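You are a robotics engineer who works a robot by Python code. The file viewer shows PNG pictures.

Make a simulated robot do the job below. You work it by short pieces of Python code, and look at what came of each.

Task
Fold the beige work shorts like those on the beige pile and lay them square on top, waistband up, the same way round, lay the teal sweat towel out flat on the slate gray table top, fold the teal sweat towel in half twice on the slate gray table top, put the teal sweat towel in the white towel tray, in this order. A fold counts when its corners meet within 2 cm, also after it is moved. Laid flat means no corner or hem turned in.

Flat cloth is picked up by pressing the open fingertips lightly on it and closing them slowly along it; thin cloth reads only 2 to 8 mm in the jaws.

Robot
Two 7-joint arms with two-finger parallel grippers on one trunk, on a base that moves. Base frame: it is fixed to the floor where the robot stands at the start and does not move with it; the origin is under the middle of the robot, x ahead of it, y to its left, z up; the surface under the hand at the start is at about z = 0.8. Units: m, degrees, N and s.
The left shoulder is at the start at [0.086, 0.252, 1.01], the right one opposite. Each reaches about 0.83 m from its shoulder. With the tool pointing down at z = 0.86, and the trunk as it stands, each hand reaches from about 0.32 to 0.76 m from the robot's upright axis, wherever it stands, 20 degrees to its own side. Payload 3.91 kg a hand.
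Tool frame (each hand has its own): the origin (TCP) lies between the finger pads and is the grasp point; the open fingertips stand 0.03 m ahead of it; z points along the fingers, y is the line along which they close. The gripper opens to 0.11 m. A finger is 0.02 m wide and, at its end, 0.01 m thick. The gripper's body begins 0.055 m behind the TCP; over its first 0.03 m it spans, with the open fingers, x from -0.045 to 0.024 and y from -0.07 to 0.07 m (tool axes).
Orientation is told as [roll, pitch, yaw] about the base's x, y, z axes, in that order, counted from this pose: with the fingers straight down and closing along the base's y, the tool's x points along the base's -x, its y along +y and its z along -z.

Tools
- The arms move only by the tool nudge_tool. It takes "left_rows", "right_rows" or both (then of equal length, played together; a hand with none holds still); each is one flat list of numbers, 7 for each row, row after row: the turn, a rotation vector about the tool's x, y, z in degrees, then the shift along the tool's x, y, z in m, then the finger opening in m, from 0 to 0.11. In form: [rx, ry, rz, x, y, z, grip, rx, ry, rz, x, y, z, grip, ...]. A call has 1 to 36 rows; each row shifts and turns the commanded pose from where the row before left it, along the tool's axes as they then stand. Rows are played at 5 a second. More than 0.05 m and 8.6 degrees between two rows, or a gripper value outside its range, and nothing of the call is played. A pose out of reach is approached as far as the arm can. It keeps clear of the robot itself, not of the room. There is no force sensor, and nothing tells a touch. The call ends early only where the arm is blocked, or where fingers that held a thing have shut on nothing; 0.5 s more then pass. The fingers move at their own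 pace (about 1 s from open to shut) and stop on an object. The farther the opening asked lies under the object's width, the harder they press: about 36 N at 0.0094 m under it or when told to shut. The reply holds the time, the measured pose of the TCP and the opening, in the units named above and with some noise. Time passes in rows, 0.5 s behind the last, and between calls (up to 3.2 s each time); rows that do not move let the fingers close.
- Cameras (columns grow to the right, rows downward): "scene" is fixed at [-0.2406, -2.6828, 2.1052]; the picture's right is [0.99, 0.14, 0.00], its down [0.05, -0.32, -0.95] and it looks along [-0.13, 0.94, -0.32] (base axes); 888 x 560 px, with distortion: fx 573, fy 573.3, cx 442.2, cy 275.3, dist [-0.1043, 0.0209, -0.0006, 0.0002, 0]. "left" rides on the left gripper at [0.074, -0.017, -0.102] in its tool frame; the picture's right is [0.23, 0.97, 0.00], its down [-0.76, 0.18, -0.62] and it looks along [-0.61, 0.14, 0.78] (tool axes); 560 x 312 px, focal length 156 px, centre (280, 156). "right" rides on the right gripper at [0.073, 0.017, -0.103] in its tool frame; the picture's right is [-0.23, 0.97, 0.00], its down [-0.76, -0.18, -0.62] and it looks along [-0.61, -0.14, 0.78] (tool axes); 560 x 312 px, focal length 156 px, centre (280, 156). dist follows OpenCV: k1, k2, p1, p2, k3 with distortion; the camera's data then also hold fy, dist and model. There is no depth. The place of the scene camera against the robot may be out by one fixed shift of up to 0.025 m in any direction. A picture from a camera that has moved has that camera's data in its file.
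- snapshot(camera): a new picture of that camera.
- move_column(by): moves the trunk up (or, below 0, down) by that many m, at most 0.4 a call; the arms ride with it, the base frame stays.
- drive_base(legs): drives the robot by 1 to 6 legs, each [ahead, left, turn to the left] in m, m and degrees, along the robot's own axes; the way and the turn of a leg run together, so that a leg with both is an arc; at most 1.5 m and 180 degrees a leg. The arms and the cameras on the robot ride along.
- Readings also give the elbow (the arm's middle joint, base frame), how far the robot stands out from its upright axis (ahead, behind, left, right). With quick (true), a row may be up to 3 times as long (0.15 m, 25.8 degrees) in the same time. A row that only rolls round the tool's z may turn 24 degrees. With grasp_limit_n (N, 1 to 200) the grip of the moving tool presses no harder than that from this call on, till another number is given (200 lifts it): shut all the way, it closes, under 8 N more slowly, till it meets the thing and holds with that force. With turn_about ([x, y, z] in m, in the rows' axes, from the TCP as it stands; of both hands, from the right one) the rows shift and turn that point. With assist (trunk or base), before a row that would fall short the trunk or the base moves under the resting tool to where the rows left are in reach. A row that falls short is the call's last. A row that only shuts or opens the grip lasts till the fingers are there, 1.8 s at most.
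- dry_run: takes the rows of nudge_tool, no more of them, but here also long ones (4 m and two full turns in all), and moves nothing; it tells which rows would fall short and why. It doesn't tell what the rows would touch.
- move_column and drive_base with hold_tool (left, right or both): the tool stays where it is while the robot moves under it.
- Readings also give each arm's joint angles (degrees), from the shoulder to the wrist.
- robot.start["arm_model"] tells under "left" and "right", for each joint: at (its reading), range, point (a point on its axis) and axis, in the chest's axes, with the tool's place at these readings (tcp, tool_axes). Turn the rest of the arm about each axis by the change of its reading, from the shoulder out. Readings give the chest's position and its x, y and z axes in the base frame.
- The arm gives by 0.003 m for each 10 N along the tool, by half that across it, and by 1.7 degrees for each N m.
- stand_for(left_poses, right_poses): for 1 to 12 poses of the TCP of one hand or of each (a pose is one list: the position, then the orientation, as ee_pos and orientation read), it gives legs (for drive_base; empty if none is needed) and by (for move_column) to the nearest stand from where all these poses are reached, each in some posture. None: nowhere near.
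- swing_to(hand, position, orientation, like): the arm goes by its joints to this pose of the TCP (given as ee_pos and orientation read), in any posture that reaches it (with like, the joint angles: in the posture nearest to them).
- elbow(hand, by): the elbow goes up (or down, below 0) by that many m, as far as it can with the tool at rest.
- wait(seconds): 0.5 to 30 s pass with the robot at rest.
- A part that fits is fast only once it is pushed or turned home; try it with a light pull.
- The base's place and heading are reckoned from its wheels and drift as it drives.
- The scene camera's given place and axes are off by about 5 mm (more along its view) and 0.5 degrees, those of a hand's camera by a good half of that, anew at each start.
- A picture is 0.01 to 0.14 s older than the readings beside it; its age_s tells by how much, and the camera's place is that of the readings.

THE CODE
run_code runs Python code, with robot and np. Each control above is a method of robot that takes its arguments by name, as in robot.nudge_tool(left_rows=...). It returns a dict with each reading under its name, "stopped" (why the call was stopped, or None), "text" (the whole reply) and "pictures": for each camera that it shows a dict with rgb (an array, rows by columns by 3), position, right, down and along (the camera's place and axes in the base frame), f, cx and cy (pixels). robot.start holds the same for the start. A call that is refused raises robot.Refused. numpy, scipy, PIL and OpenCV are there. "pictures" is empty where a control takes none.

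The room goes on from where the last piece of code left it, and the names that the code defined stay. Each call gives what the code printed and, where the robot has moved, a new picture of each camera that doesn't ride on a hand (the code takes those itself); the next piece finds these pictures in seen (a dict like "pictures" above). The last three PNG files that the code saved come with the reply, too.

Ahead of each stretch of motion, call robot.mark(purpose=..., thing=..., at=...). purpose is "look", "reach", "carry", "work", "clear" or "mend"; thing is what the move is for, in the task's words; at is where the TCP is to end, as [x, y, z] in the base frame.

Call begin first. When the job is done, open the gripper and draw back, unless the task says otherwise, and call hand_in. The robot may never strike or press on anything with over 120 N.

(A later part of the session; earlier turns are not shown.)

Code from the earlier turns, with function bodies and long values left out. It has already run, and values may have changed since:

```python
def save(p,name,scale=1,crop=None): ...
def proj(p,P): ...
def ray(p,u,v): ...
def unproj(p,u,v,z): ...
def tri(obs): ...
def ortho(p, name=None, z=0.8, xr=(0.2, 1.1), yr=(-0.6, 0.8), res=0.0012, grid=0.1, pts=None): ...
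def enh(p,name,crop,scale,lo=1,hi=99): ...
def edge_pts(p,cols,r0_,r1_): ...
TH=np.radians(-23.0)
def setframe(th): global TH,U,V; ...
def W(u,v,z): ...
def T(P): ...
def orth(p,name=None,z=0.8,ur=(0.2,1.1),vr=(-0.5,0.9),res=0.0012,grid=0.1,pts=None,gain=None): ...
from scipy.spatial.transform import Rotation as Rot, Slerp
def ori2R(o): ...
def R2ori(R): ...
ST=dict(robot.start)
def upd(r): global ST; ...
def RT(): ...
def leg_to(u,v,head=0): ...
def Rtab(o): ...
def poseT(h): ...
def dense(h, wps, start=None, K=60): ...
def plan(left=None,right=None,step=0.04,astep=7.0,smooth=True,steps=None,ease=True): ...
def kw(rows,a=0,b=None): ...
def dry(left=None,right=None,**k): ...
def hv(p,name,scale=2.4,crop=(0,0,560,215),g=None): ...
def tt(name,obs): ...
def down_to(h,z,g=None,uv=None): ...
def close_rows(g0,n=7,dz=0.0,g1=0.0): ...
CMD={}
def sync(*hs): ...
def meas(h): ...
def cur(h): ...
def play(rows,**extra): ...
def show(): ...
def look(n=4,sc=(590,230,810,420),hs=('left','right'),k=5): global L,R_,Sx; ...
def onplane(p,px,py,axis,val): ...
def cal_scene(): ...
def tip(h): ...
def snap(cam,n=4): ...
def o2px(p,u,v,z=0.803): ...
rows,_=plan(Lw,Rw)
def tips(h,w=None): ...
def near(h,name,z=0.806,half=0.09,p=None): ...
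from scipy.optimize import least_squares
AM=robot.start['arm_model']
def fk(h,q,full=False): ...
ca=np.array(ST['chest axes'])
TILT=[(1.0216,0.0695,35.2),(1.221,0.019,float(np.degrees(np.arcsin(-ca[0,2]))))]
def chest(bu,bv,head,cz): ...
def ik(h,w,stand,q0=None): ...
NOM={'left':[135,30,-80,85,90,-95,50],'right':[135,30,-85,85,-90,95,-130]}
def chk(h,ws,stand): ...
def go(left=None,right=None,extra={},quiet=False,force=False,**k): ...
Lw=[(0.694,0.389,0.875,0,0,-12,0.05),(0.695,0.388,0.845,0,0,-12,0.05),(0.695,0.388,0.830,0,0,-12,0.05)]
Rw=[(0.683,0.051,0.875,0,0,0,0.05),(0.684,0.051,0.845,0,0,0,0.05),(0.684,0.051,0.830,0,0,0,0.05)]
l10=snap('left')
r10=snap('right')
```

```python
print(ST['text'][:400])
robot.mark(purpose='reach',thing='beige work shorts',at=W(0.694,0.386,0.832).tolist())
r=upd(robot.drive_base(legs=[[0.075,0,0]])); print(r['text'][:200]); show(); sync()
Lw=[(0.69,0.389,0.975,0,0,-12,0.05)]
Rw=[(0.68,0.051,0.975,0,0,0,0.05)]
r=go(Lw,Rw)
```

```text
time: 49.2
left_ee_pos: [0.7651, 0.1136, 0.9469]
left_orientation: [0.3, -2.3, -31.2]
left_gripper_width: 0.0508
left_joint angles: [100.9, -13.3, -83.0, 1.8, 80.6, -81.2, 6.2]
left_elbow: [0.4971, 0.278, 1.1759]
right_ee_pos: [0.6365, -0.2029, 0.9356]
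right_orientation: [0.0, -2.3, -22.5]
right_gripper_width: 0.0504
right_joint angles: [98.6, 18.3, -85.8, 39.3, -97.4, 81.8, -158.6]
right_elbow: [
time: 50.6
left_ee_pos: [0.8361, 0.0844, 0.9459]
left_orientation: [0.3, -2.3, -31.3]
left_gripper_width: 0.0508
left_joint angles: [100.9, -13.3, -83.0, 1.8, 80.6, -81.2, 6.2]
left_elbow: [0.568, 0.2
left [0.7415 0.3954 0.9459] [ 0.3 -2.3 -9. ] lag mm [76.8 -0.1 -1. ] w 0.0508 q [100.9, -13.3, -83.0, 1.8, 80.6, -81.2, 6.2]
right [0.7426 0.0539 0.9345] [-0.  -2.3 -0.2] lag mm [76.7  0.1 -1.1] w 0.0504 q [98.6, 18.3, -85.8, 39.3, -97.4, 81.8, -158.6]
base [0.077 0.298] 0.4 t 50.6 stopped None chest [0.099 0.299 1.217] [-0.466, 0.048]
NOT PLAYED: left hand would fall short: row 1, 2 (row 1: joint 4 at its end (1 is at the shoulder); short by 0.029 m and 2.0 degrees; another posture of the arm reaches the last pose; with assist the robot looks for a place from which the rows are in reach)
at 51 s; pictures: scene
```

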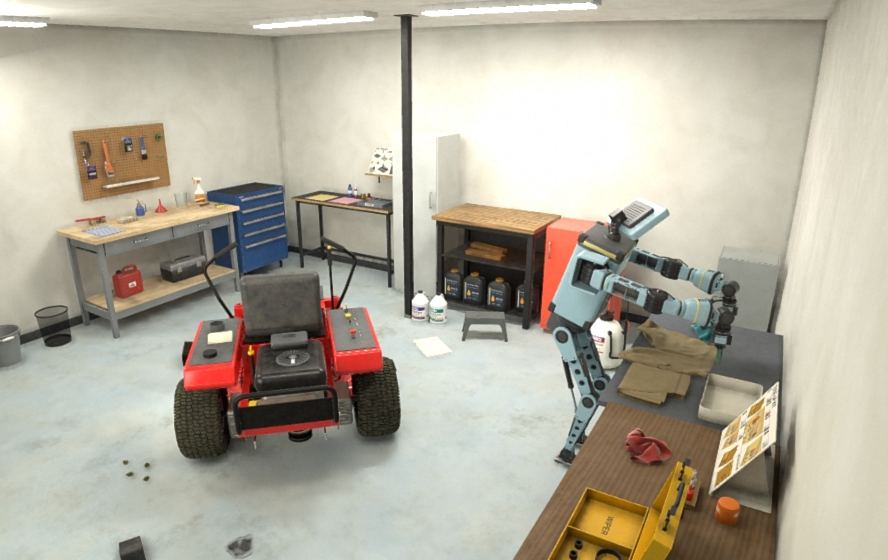

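```python
def swing(h,w,like=None):
    b=ST['robot x, y, heading']; bt=T([b[0],b[1],0]); stand=(bt[0],bt[1],b[2]-np.degrees(TH),ST['chest position'][2])
    if like is None: like=ik(h,w,stand)[0]
    r=upd(robot.swing_to(hand=h,position=W(*w[:3]).tolist(),orientation=[float(x) for x in R2ori(Rtab(w[3:6]))],like=[float(x) for x in like])); sync(h); return r
print(ik('left',(0.69,0.389,0.975,0,0,-12),(0.077,0.298,0,1.217)))
swing('left',(0.69,0.389,0.975,0,0,-12)); show()
r=go(None,Rw)
r=upd(robot.move_column(by=-0.10)); sync(); show()
l10=near('left','l.png',0.815);r10=near('right','r.png',0.815)
```

```text
(array([103.71837167,  10.19400431, -91.49227709,  53.88331757,
        88.1738114 , -85.97353617,  31.80165701]), 0.003508593461965139, array([0.4480857 , 0.57939716, 1.18745536]), array([0.68997689, 0.38907485, 1.1649612 ]))
left [0.6906 0.3887 0.9755] [  0.1  -0.1 -11.9] lag mm [0. 0. 0.] w 0.0508 q [104.2, 9.7, -92.1, 53.4, 88.6, -85.7, 31.8]
right [0.7418 0.0538 0.9355] [-0.  -2.3 -0.2] lag mm [-0.8 -0.1  1. ] w 0.0504 q [98.6, 18.3, -85.8, 39.2, -97.4, 81.8, -158.6]
base [0.078 0.298] 0.4 t 52.9 stopped None chest [0.097 0.299 1.217] [-0.466, 0.048]
left [0.6908 0.3887 0.975 ] [  0.    0.  -11.9] lag mm [ 0.2 -0.  -0.5] w 0.0508 q [104.2, 9.6, -92.0, 53.2, 88.6, -85.7, 31.7]
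right [0.6788 0.0505 0.9758] [ 0.1 -0.3 -0.3] lag mm [-1.2 -0.5  0.8] w 0.0504 q [100.7, 32.6, -85.3, 68.7, -96.1, 88.4, -143.6]
base [0.078 0.298] 0.4 t 53.8 stopped None chest [0.097 0.299 1.217] [-0.466, 0.048]
left [0.6904 0.3888 0.8764] [  0.1  -0.2 -11.8] lag mm [0. 0. 0.] w 0.0508 q [97.4, 9.5, -55.1, 66.7, 56.1, -106.9, 33.2]
right [0.6793 0.0513 0.8771] [0.1 0.2 0.1] lag mm [0. 0. 0.] w 0.0504 q [107.3, 36.6, -76.1, 78.8, -100.7, 94.5, -139.3]
base [0.078 0.298] 0.4 t 55.5 stopped None chest [0.13  0.299 1.112] [-0.366, 0.148]
at 56 s; pictures: scene, l.png, r.png
```

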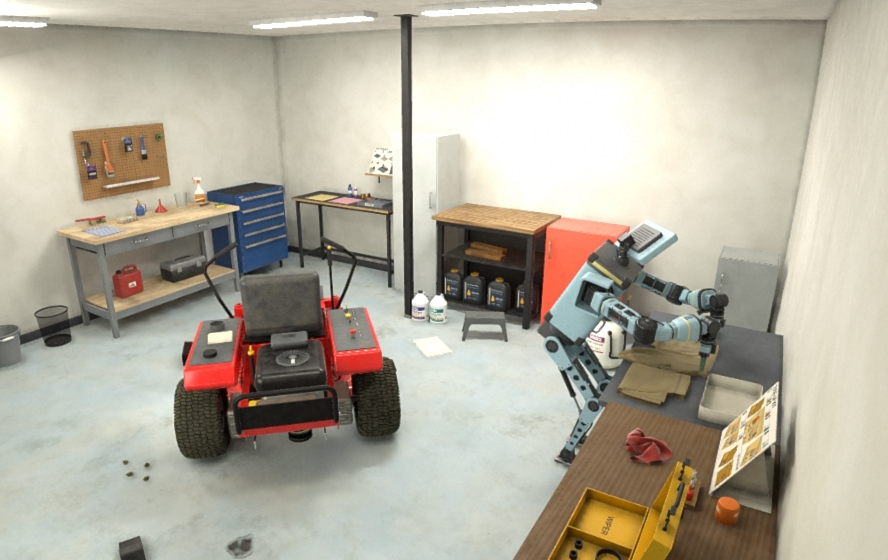

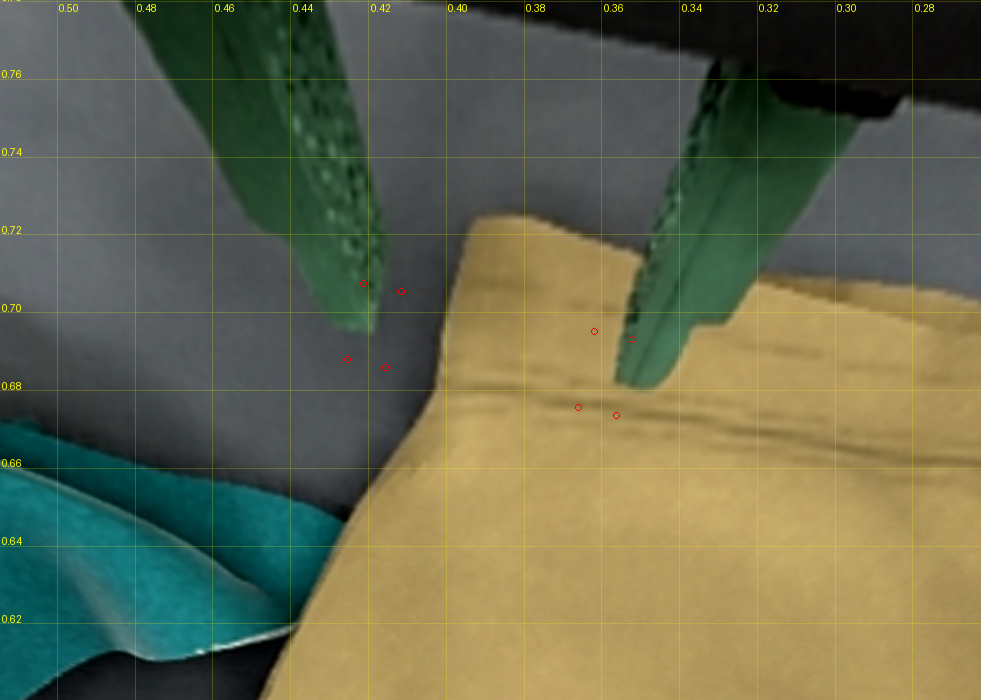

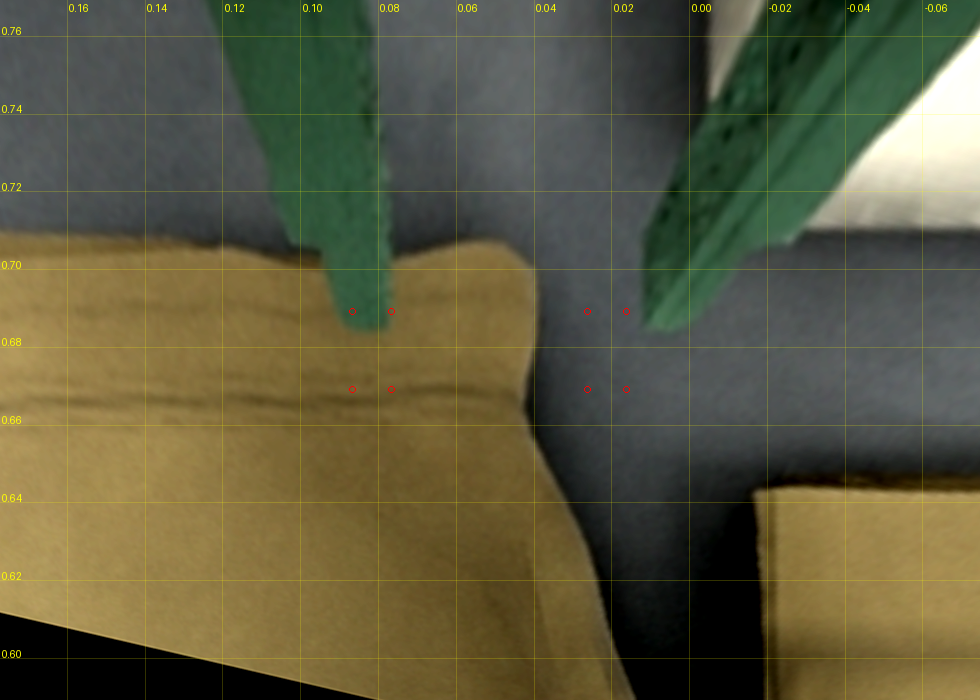

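```python
print(T(ST['left_elbow']),T(ST['right_elbow']))
Lw=[(0.699,0.391,0.846,0,0,-12,0.05),(0.699,0.391,0.831,0,0,-12,0.05)]
Rw=[(0.686,0.050,0.846,0,0,0,0.05),(0.686,0.050,0.831,0,0,0,0.05)]
go(Lw,Rw,steps=[0.02,0.01]); print(T(ST['left_elbow']),T(ST['right_elbow']))
l10=near('left','l.png',0.805,0.06);r10=near('right','r.png',0.805,0.06)
```

```text
[0.46132133 0.58262598 0.9921    ] [ 0.42825865 -0.1271005   1.049     ]
left [0.698  0.3911 0.8297] [ -0.3   0.2 -12.3] lag mm [-1.   0.1 -1.3] w 0.0508 q [94.7, 8.5, -56.5, 61.4, 54.1, -101.3, 29.4]
right [0.686  0.0496 0.8348] [ 0.2 -0.4  0.1] lag mm [-0.  -0.4  3.8] w 0.0504 q [104.0, 35.4, -77.4, 75.6, -103.2, 89.7, -141.2]
base [0.078 0.298] 0.4 t 56.8 stopped None chest [0.13  0.299 1.112] [-0.366, 0.148]
[0.45553    0.57592744 0.9769    ] [ 0.42830431 -0.12167759  1.0308    ]
at 57 s; pictures: scene, l.png, r.png
```

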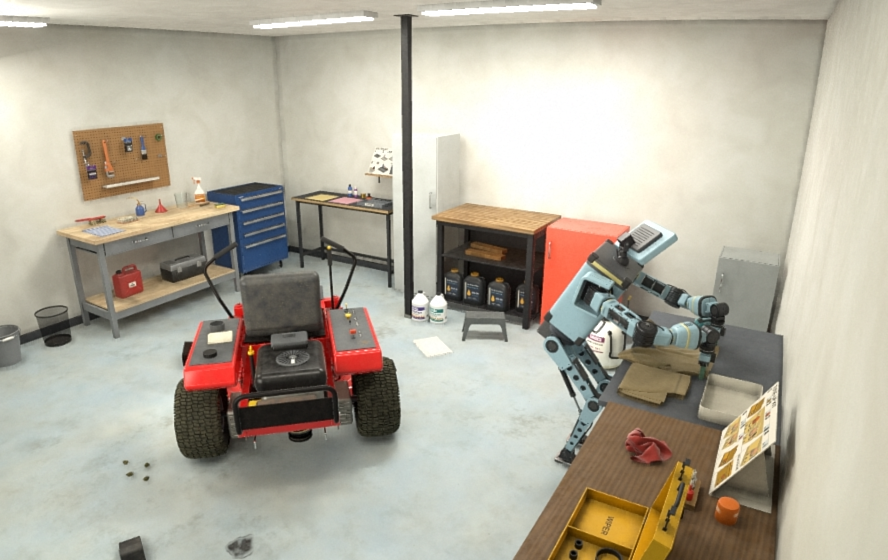

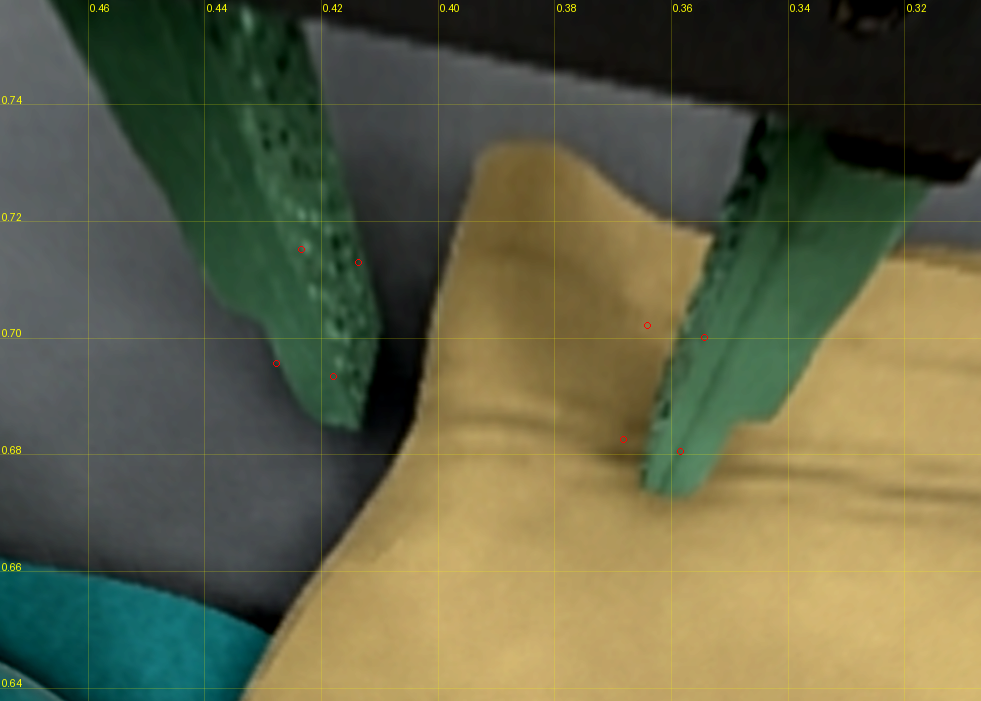

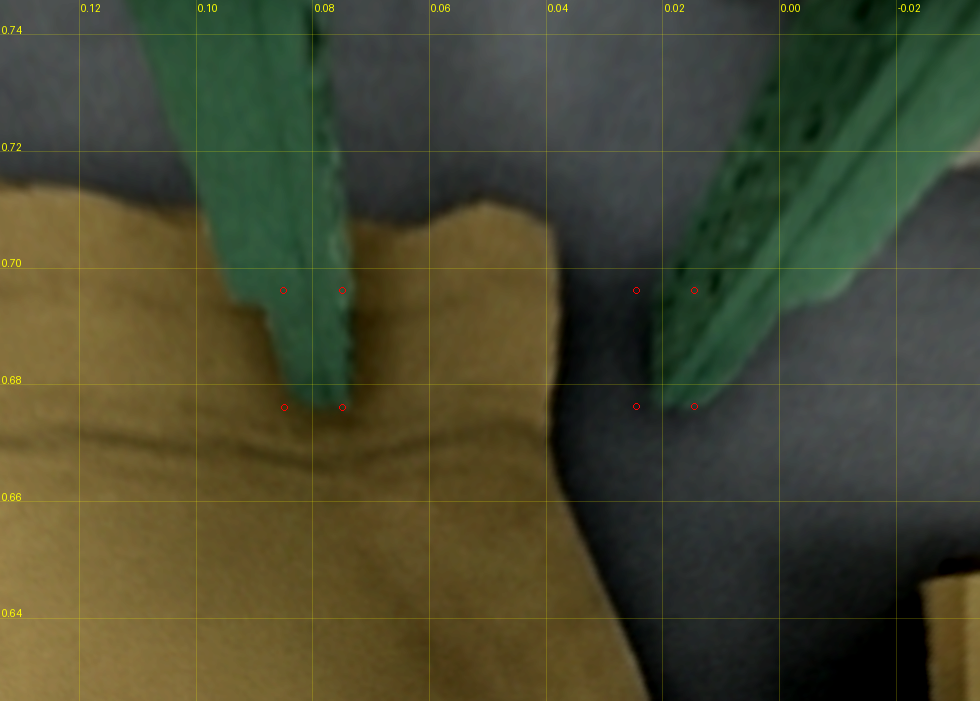

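```python
def closing(hs,g0,n=4,dz={}):
    out={}
    for h in hs:
        r=close_rows(g0,n,0.0); r[0,5]=dz.get(h,0.0); out[h]=r
    return out
play({'left':np.array([[0,0,0,0,0,0.003,0.05]]),'right':np.array([[0,0,0,0,0,-0.001,0.05]])}); show()
if (T(ST['left_ee_pos'])-T(CMD['left'][0]))[2]>0.0:
    play(closing(('left','right'),0.05)); show()
l10=snap('left');r10=snap('right');hv(l10,'l.png');hv(r10,'r.png')
```

```text
left [0.6979 0.3914 0.8285] [ -0.4   0.2 -12.3] lag mm [-1.1  0.4  0.5] w 0.0508 q [94.5, 8.6, -56.4, 61.5, 54.0, -101.1, 29.4]
right [0.6859 0.0496 0.8347] [ 0.3 -0.4  0.1] lag mm [-0.1 -0.4  2.7] w 0.0504 q [103.9, 35.4, -77.3, 75.6, -103.2, 89.6, -141.2]
base [0.078 0.298] 0.4 t 57.5 stopped None chest [0.129 0.299 1.112] [-0.366, 0.148]
left [0.6979 0.3878 0.8305] [ -0.7   0.  -12.5] lag mm [-1.1 -3.2  2.5] w 0.0032 q [94.6, 8.2, -56.3, 61.4, 54.1, -101.1, 29.3]
right [0.6862 0.053  0.8348] [ 0.6 -0.4  0. ] lag mm [0.2 3.  2.8] w 0.0049 q [103.9, 35.1, -77.3, 75.5, -103.0, 89.5, -140.9]
base [0.078 0.298] 0.4 t 69.1 stopped None chest [0.13  0.299 1.112] [-0.366, 0.148]
at 69 s; pictures: scene, l.png, r.png
```

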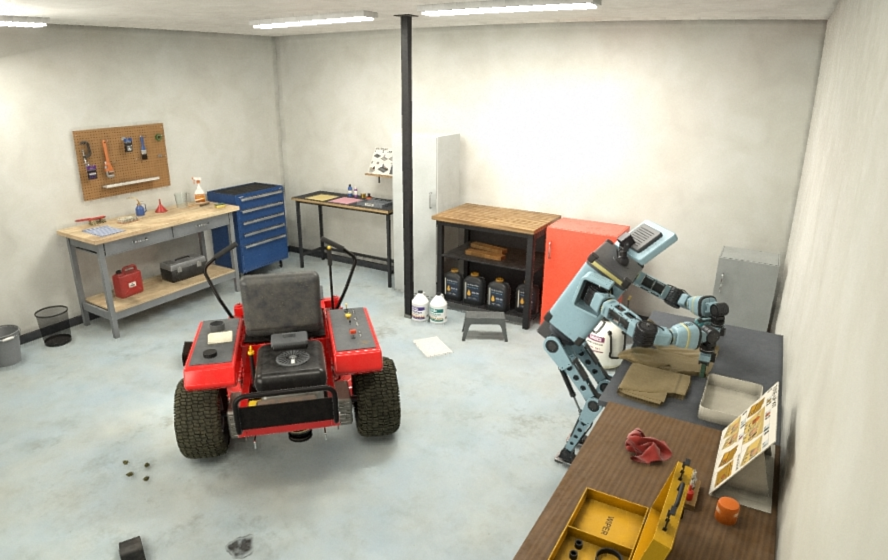

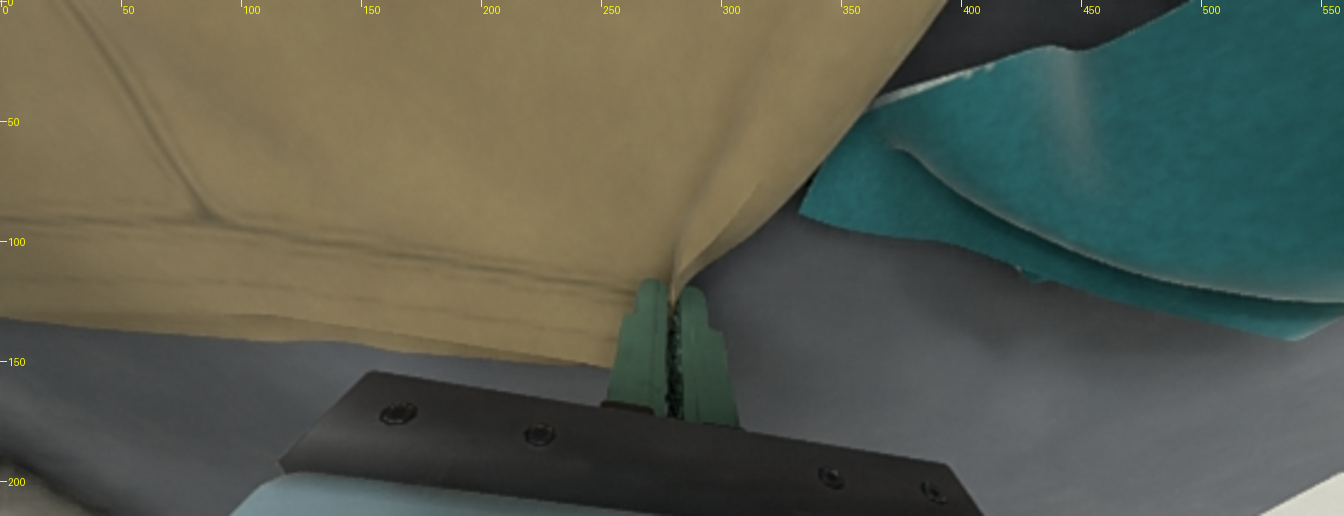

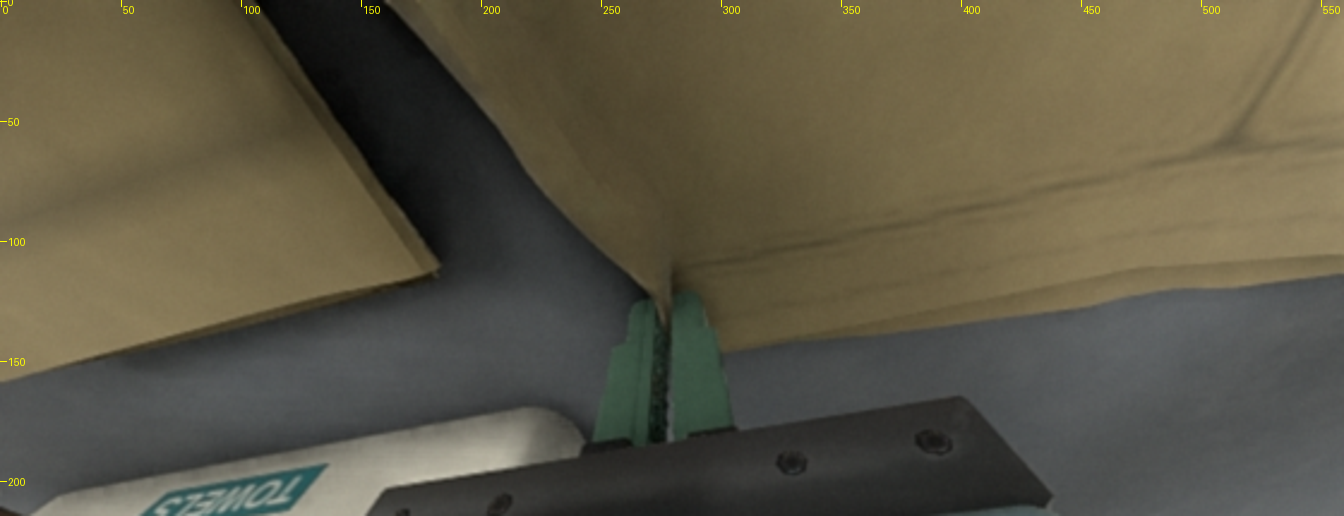

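```python
Lw=[(0.69,0.388,0.88,0,-3,-10,0),(0.63,0.41,1.03,0,-20,-4,0),(0.58,0.44,1.2,0,-48,0,0),(0.57,0.447,1.34,0,-65,0,0)]
Rw=[(0.68,0.062,0.88,0,-3,0,0),(0.625,0.085,1.03,0,-20,0,0),(0.58,0.115,1.2,0,-48,0,0),(0.57,0.122,1.34,0,-65,0,0)]
robot.mark(purpose='work',thing='beige work shorts',at=W(0.57,0.447,1.34).tolist())
r=go(Lw,Rw,step=0.035)
l11,r11,s11=look(sc=(590,190,810,400))
```

```text
left [0.572  0.4479 1.3389] [  0.  -64.7  -0.2] lag mm [ 2.   0.9 -1.1] w 0.0032 q [156.4, 35.7, -71.6, 109.5, 69.2, -98.1, 68.5]
right [0.5679 0.1223 1.3387] [ -0.4 -65.3   0.5] lag mm [-2.1  0.3 -1.3] w 0.0032 q [151.5, 39.1, -65.0, 112.1, -112.9, 101.4, -115.1]
base [0.078 0.298] 0.4 t 74.0 stopped None chest [0.131 0.299 1.112] [-0.366, 0.148]
at 80 s; pictures: scene, l.png, r.png, s.png
```

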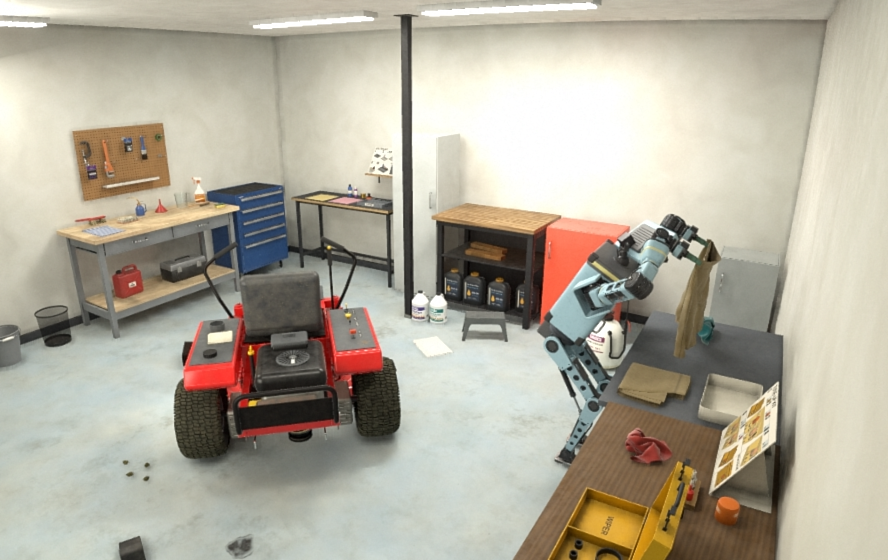

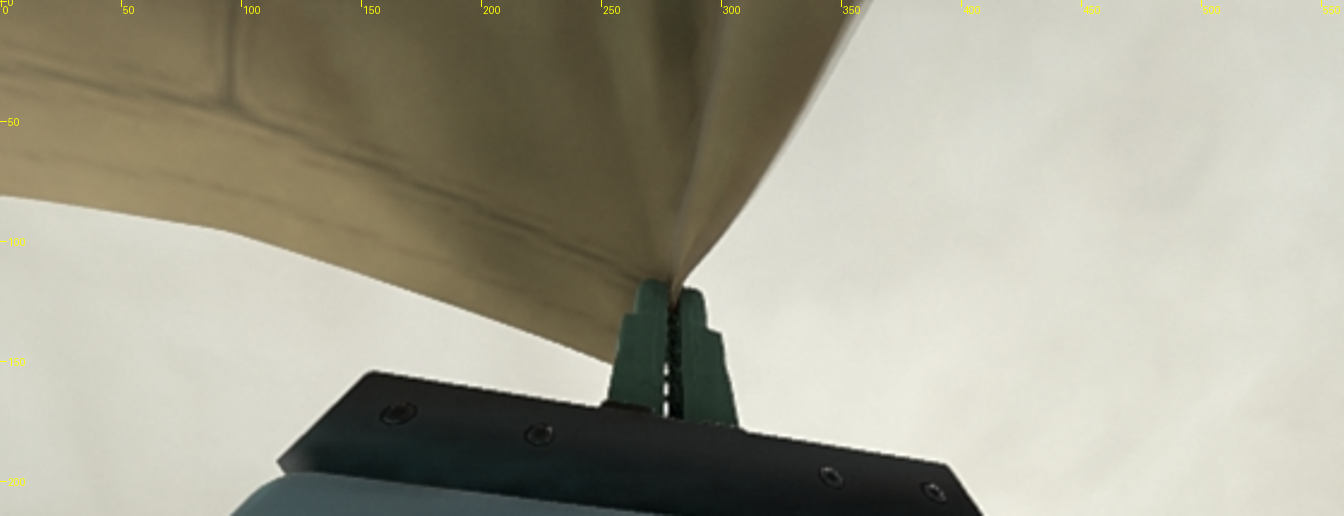

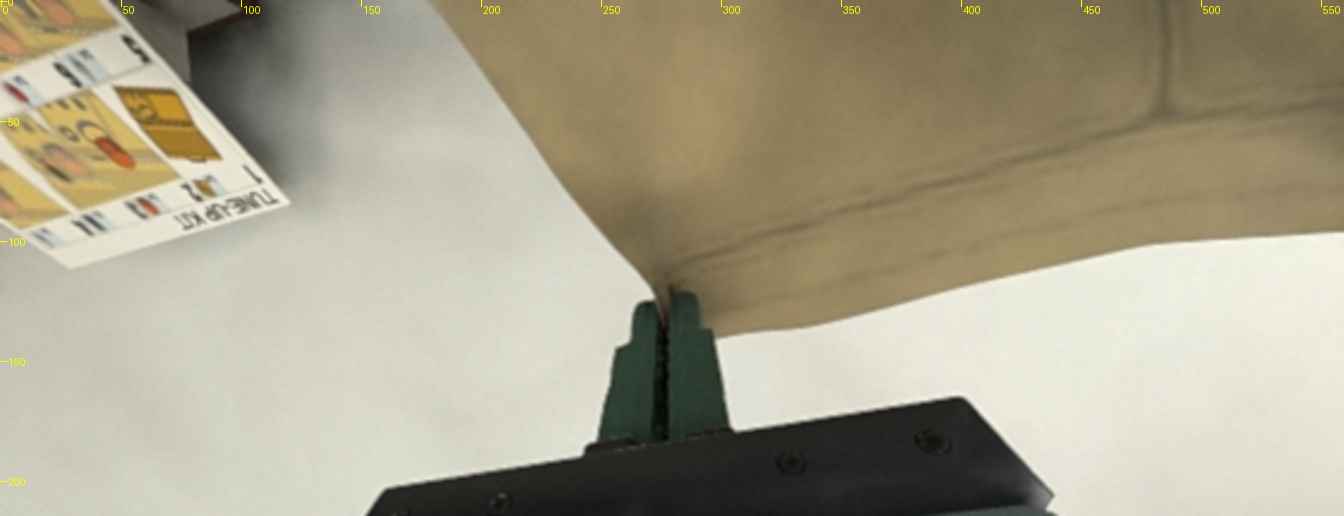

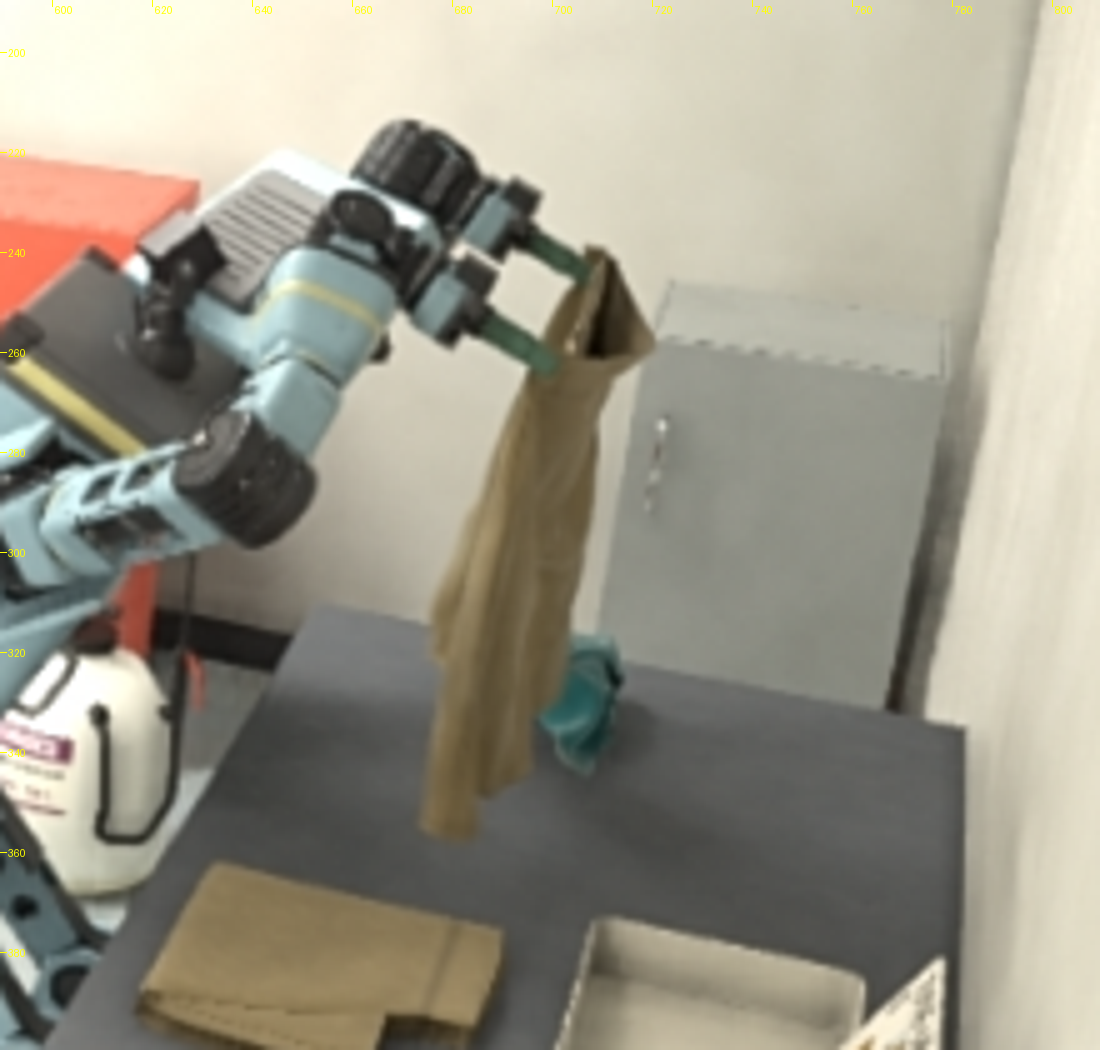

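```python
for v_ in(0.0,0.1,0.2): print(onplane(s11,679,357,1,v_))
for v_ in(0.5,0.6): print(onplane(s11,676,314,1,v_))
print(onplane(s11,720,258,1,0.285))
st=(-0.16,0.3,0,1.112)
chk('left',[(0.335,0.452,1.27,0,-62,0),(0.42,0.452,1.18,0,-48,0),(0.52,0.452,1.09,0,-35,0)],st)
chk('right',[(0.335,0.118,1.27,0,-62,0),(0.42,0.118,1.18,0,-48,0),(0.52,0.118,1.09,0,-35,0)],st)
st=(0.06,0.3,0,1.112)
chk('left',[(0.74,0.452,1.0,0,-25,0),(0.775,0.452,0.84,0,-5,0)],st)
chk('right',[(0.74,0.118,1.0,0,-25,0),(0.775,0.118,0.84,0,-5,0)],st)
```

```text
[0.572 0.    0.899]
[0.562 0.1   0.852]
[0.553 0.2   0.805]
[0.474 0.5   0.912]
[0.463 0.6   0.873]
[0.661 0.285 1.317]
   left [0.335, 0.452, 1.27, 0.0, -62.0, 0.0] OK  [147, 39, -73, 118, 66, -98, 74] elb [0.14 0.74 1.25] wr [0.17 0.45 1.36]
   left [0.42, 0.452, 1.18, 0.0, -48.0, 0.0] OK  [137, 36, -78, 105, 67, -90, 67] elb [0.17 0.72 1.2 ] wr [0.28 0.45 1.31]
   left [0.52, 0.452, 1.09, 0.0, -35.0, 0.0] OK  [128, 26, -82, 78, 69, -83, 51] elb [0.21 0.67 1.16] wr [0.41 0.45 1.25]
   right [0.335, 0.118, 1.27, 0.0, -62.0, 0.0] OK  [148, 44, -74, 120, -112, 95, -109] elb [ 0.12 -0.16  1.24] wr [0.17 0.12 1.36]
   right [0.42, 0.118, 1.18, 0.0, -48.0, 0.0] OK  [138, 41, -80, 106, -112, 88, -116] elb [ 0.16 -0.15  1.2 ] wr [0.28 0.12 1.31]
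   right [0.52, 0.118, 1.09, 0.0, -35.0, 0.0] OK  [129, 30, -83, 79, -109, 81, -130] elb [ 0.2  -0.09  1.17] wr [0.41 0.12 1.25]
   left [0.74, 0.452, 1.0, 0.0, -25.0, 0.0] OK  [123, 25, -88, 73, 75, -79, 50] elb [0.44 0.66 1.14] wr [0.66 0.45 1.17]
   left [0.775, 0.452, 0.84, 0.0, -5.0, 0.0] ERR 4 [109, 1, -84, 20, 80, -79, 20] elb [0.45 0.53 1.06] wr [0.75 0.45 1.03]
   right [0.74, 0.118, 1.0, 0.0, -25.0, 0.0] OK  [125, 29, -90, 75, -103, 78, -132] elb [ 0.43 -0.08  1.14] wr [0.66 0.12 1.17]
   right [0.775, 0.118, 0.84, 0.0, -5.0, 0.0] OK  [110, 3, -87, 20, -97, 79, -163] elb [0.46 0.06 1.06] wr [0.76 0.12 1.03]
at 80 s; pictures: none, as the robot has not moved
```

```python
robot.mark(purpose='work',thing='beige work shorts',at=W(0.47,0.452,0.94).tolist())
r=upd(robot.drive_base(legs=[[-0.26,0,0]])); sync(); show()
Lw=[(0.31,0.45,1.19,0,-56,0,0),(0.36,0.451,1.06,0,-42,0,0),(0.47,0.451,0.96,0,-25,0,0)]
Rw=[(0.31,0.119,1.19,0,-56,0,0),(0.36,0.119,1.06,0,-42,0,0),(0.47,0.119,0.96,0,-25,0,0)]
r=go(Lw,Rw,step=0.03)
l12,r12,s12=look(sc=(560,280,760,440))
```

```text
left [0.3089 0.4493 1.3383] [  0.4 -64.9  -0.6] lag mm [0. 0. 0.] w 0.0032 q [156.3, 35.8, -71.7, 109.7, 69.0, -97.9, 68.4]
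right [0.3053 0.124  1.3379] [ -0.4 -65.2   0.6] lag mm [0. 0. 0.] w 0.0032 q [151.5, 39.1, -65.1, 112.1, -112.9, 101.3, -115.1]
base [-0.183  0.301] 0.2 t 82.5 stopped None chest [-0.133  0.3    1.112] [-0.367, 0.148]
NOT PLAYED: left hand would fall short: row 2, 3, 4, 5, 6 (row 2: the arm would meet the robot's body; short by 0.03 m and 2.0 degrees; another posture of the arm reaches the last pose; with assist the robot looks for a place from which the rows are in reach)
at 89 s; pictures: scene, l.png, r.png, s.png
```

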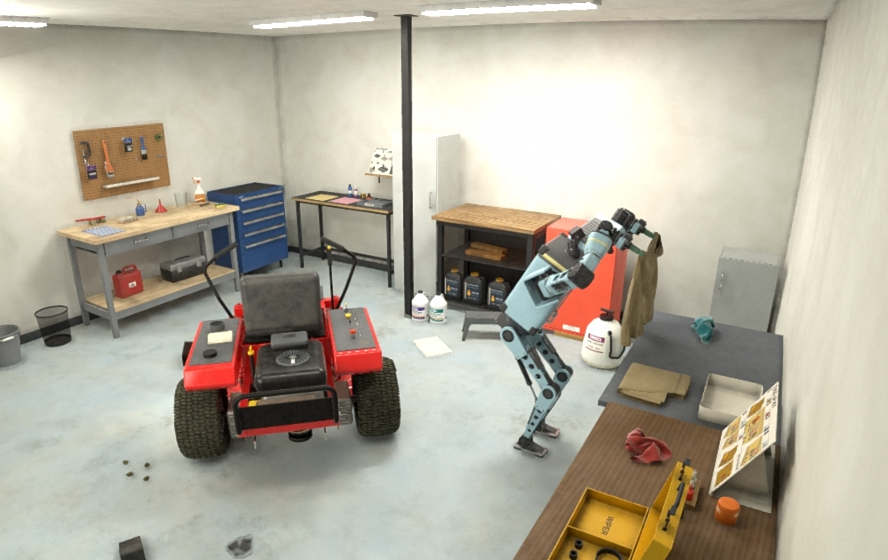

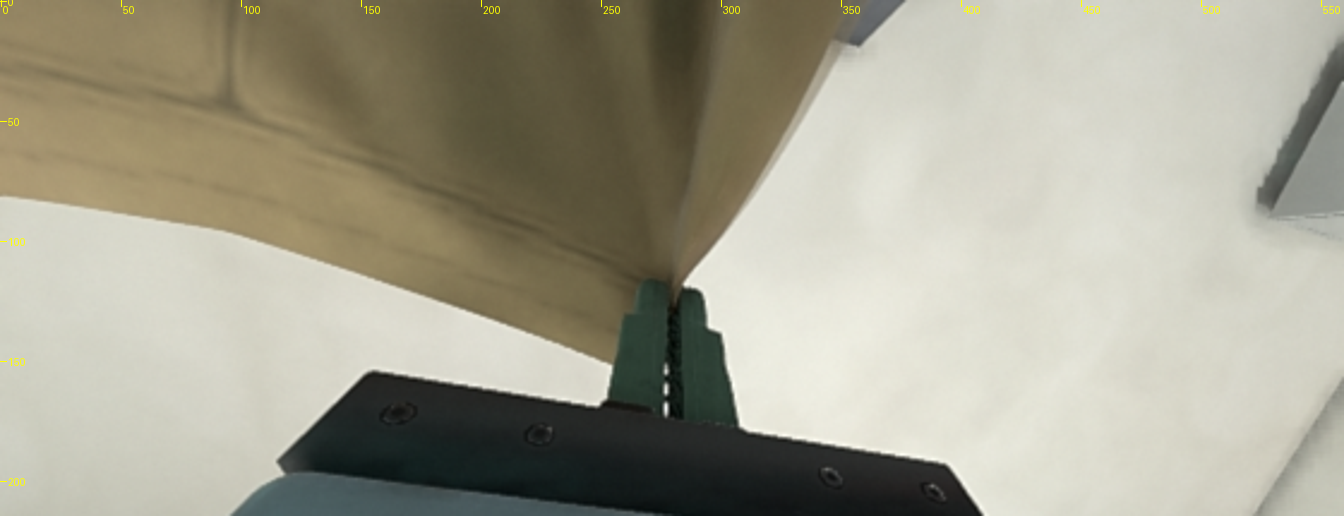

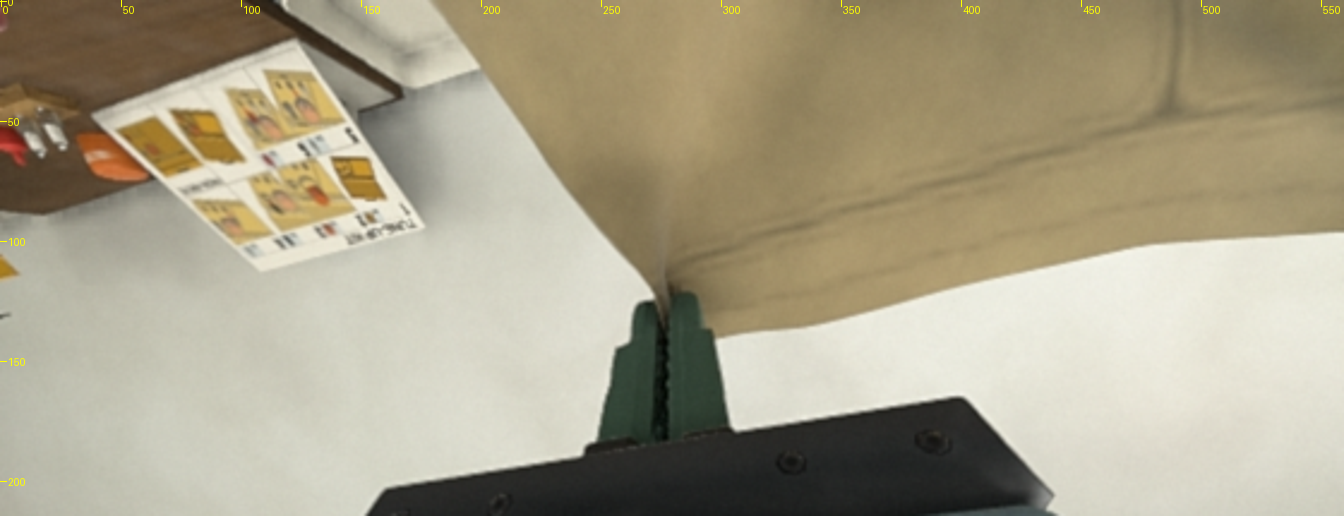

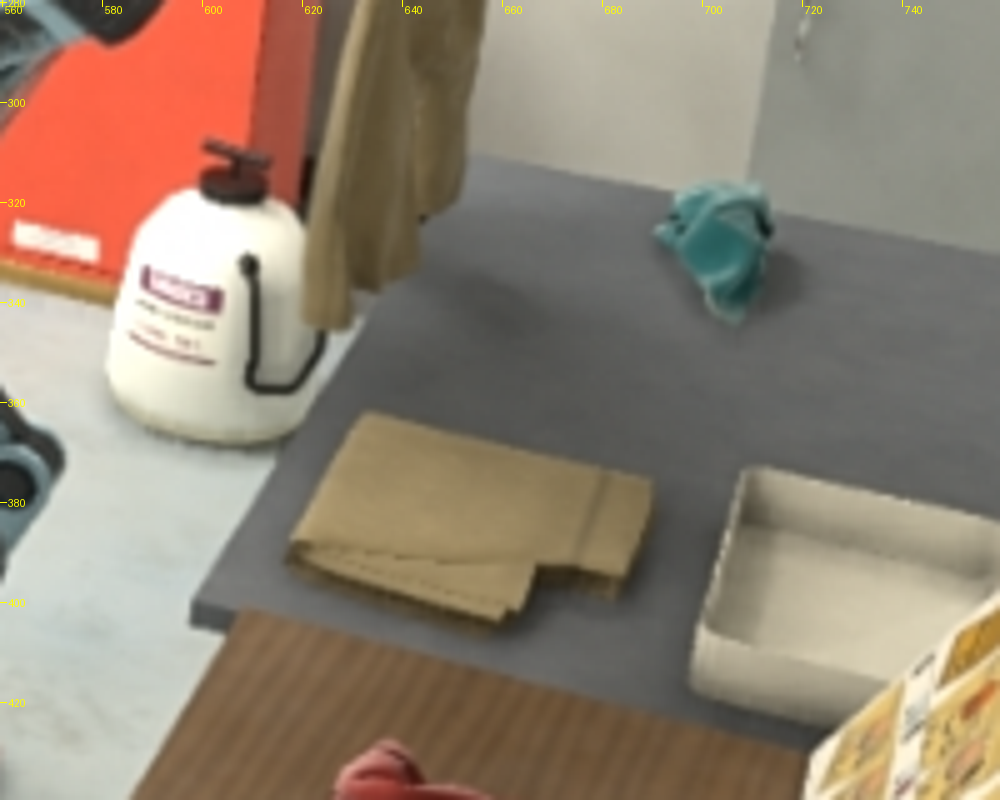

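```python
r=upd(robot.drive_base(legs=[[-0.13,0,0]])); sync(); show()
Lw=[(0.225,0.45,1.23,0,-58,0,0),(0.275,0.451,1.08,0,-42,0,0),(0.35,0.451,0.96,0,-25,0,0)]
Rw=[(0.225,0.119,1.23,0,-58,0,0),(0.275,0.119,1.08,0,-42,0,0),(0.35,0.119,0.96,0,-25,0,0)]
r=go(Lw,Rw,step=0.035)
l12,r12,s12=look(sc=(560,280,760,440))
```

```text
left [0.1741 0.4475 1.3387] [  0.4 -65.   -0.7] lag mm [0. 0. 0.] w 0.0032 q [156.3, 35.8, -71.7, 109.7, 69.0, -97.9, 68.4]
right [0.1697 0.1219 1.3384] [ -0.4 -65.3   0.4] lag mm [0. 0. 0.] w 0.0032 q [151.5, 39.1, -65.0, 112.1, -112.9, 101.3, -115.1]
base [-0.318  0.302] 0.2 t 91.9 stopped None chest [-0.267  0.299  1.112] [-0.367, 0.148]
left [0.3492 0.4499 0.9577] [ -0.5 -25.    0.2] lag mm [-0.8 -1.1 -2.3] w 0.0032 q [121.2, 27.3, -87.8, 80.0, 71.1, -77.8, 54.4]
right [0.3491 0.1205 0.9577] [  0.4 -25.   -0.3] lag mm [-0.9  1.5 -2.3] w 0.0032 q [117.5, 30.7, -82.0, 81.5, -111.9, 80.4, -128.9]
base [-0.318  0.302] 0.2 t 95.7 stopped None chest [-0.267  0.299  1.113] [-0.367, 0.148]
at 99 s; pictures: scene, l.png, r.png, s.png
```

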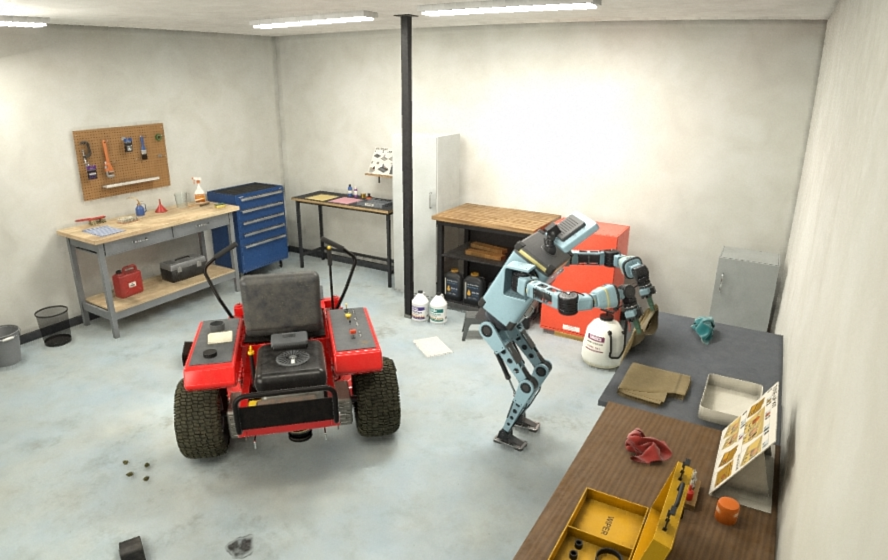

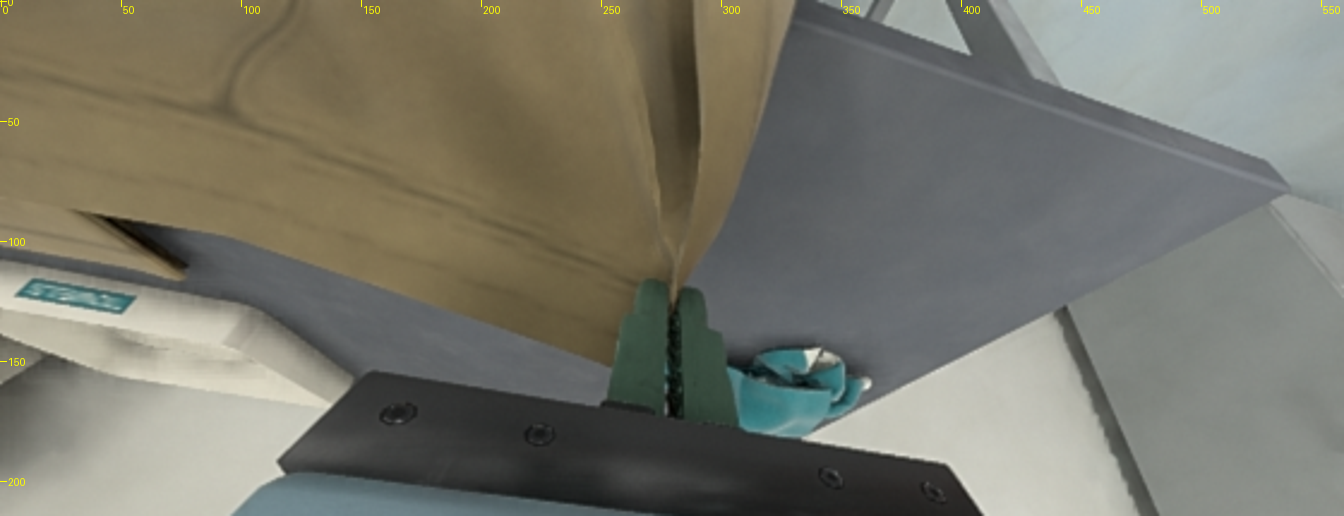

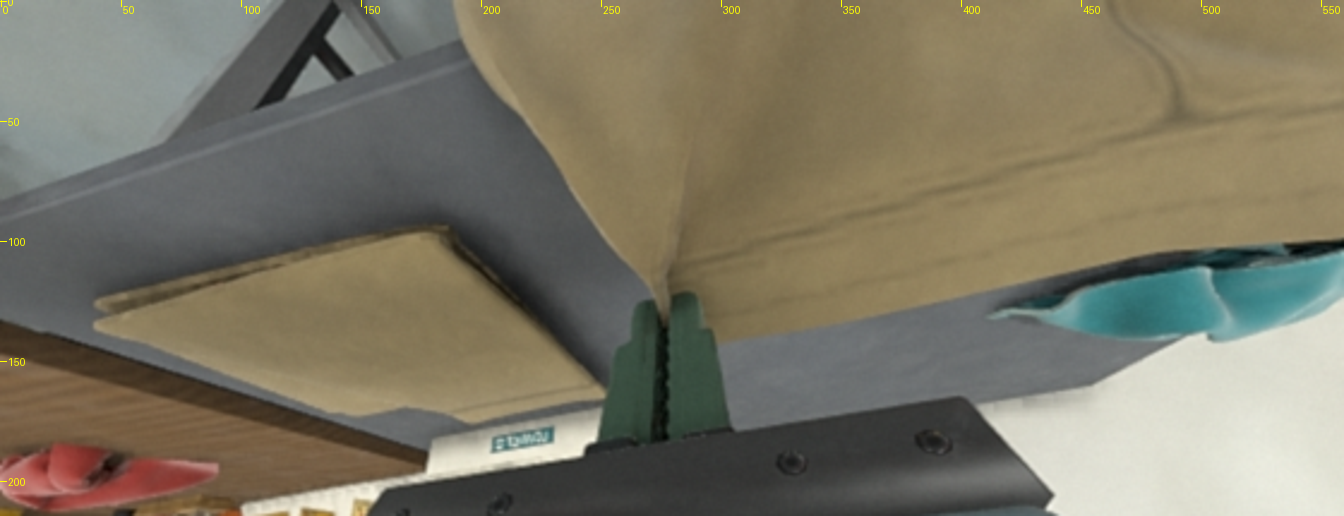

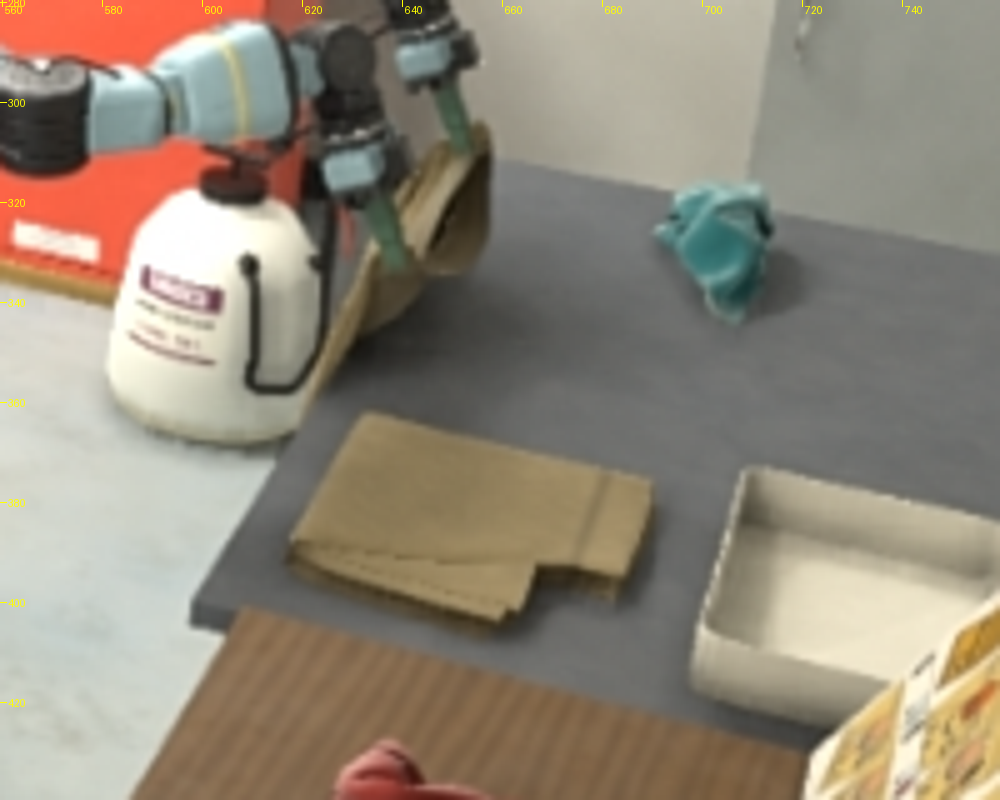

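```python
robot.mark(purpose='work',thing='beige work shorts',at=W(0.775,0.452,0.84).tolist())
r=upd(robot.drive_base(legs=[[0.39,0,0]])); sync(); show()
l12,r12,s12=look(sc=(600,280,780,420),k=6)
```

```text
left [0.735  0.4531 0.959 ] [ -0.5 -25.    0.5] lag mm [0. 0. 0.] w 0.0032 q [121.2, 27.2, -87.8, 79.9, 71.1, -77.8, 54.4]
right [0.7368 0.1238 0.959 ] [  0.3 -25.1   0.2] lag mm [0. 0. 0.] w 0.0032 q [117.6, 30.7, -82.0, 81.6, -112.0, 80.4, -128.9]
base [0.071 0.296] 0.3 t 101.3 stopped None chest [0.119 0.299 1.113] [-0.367, 0.147]
at 102 s; pictures: scene, l.png, r.png, s.png
```

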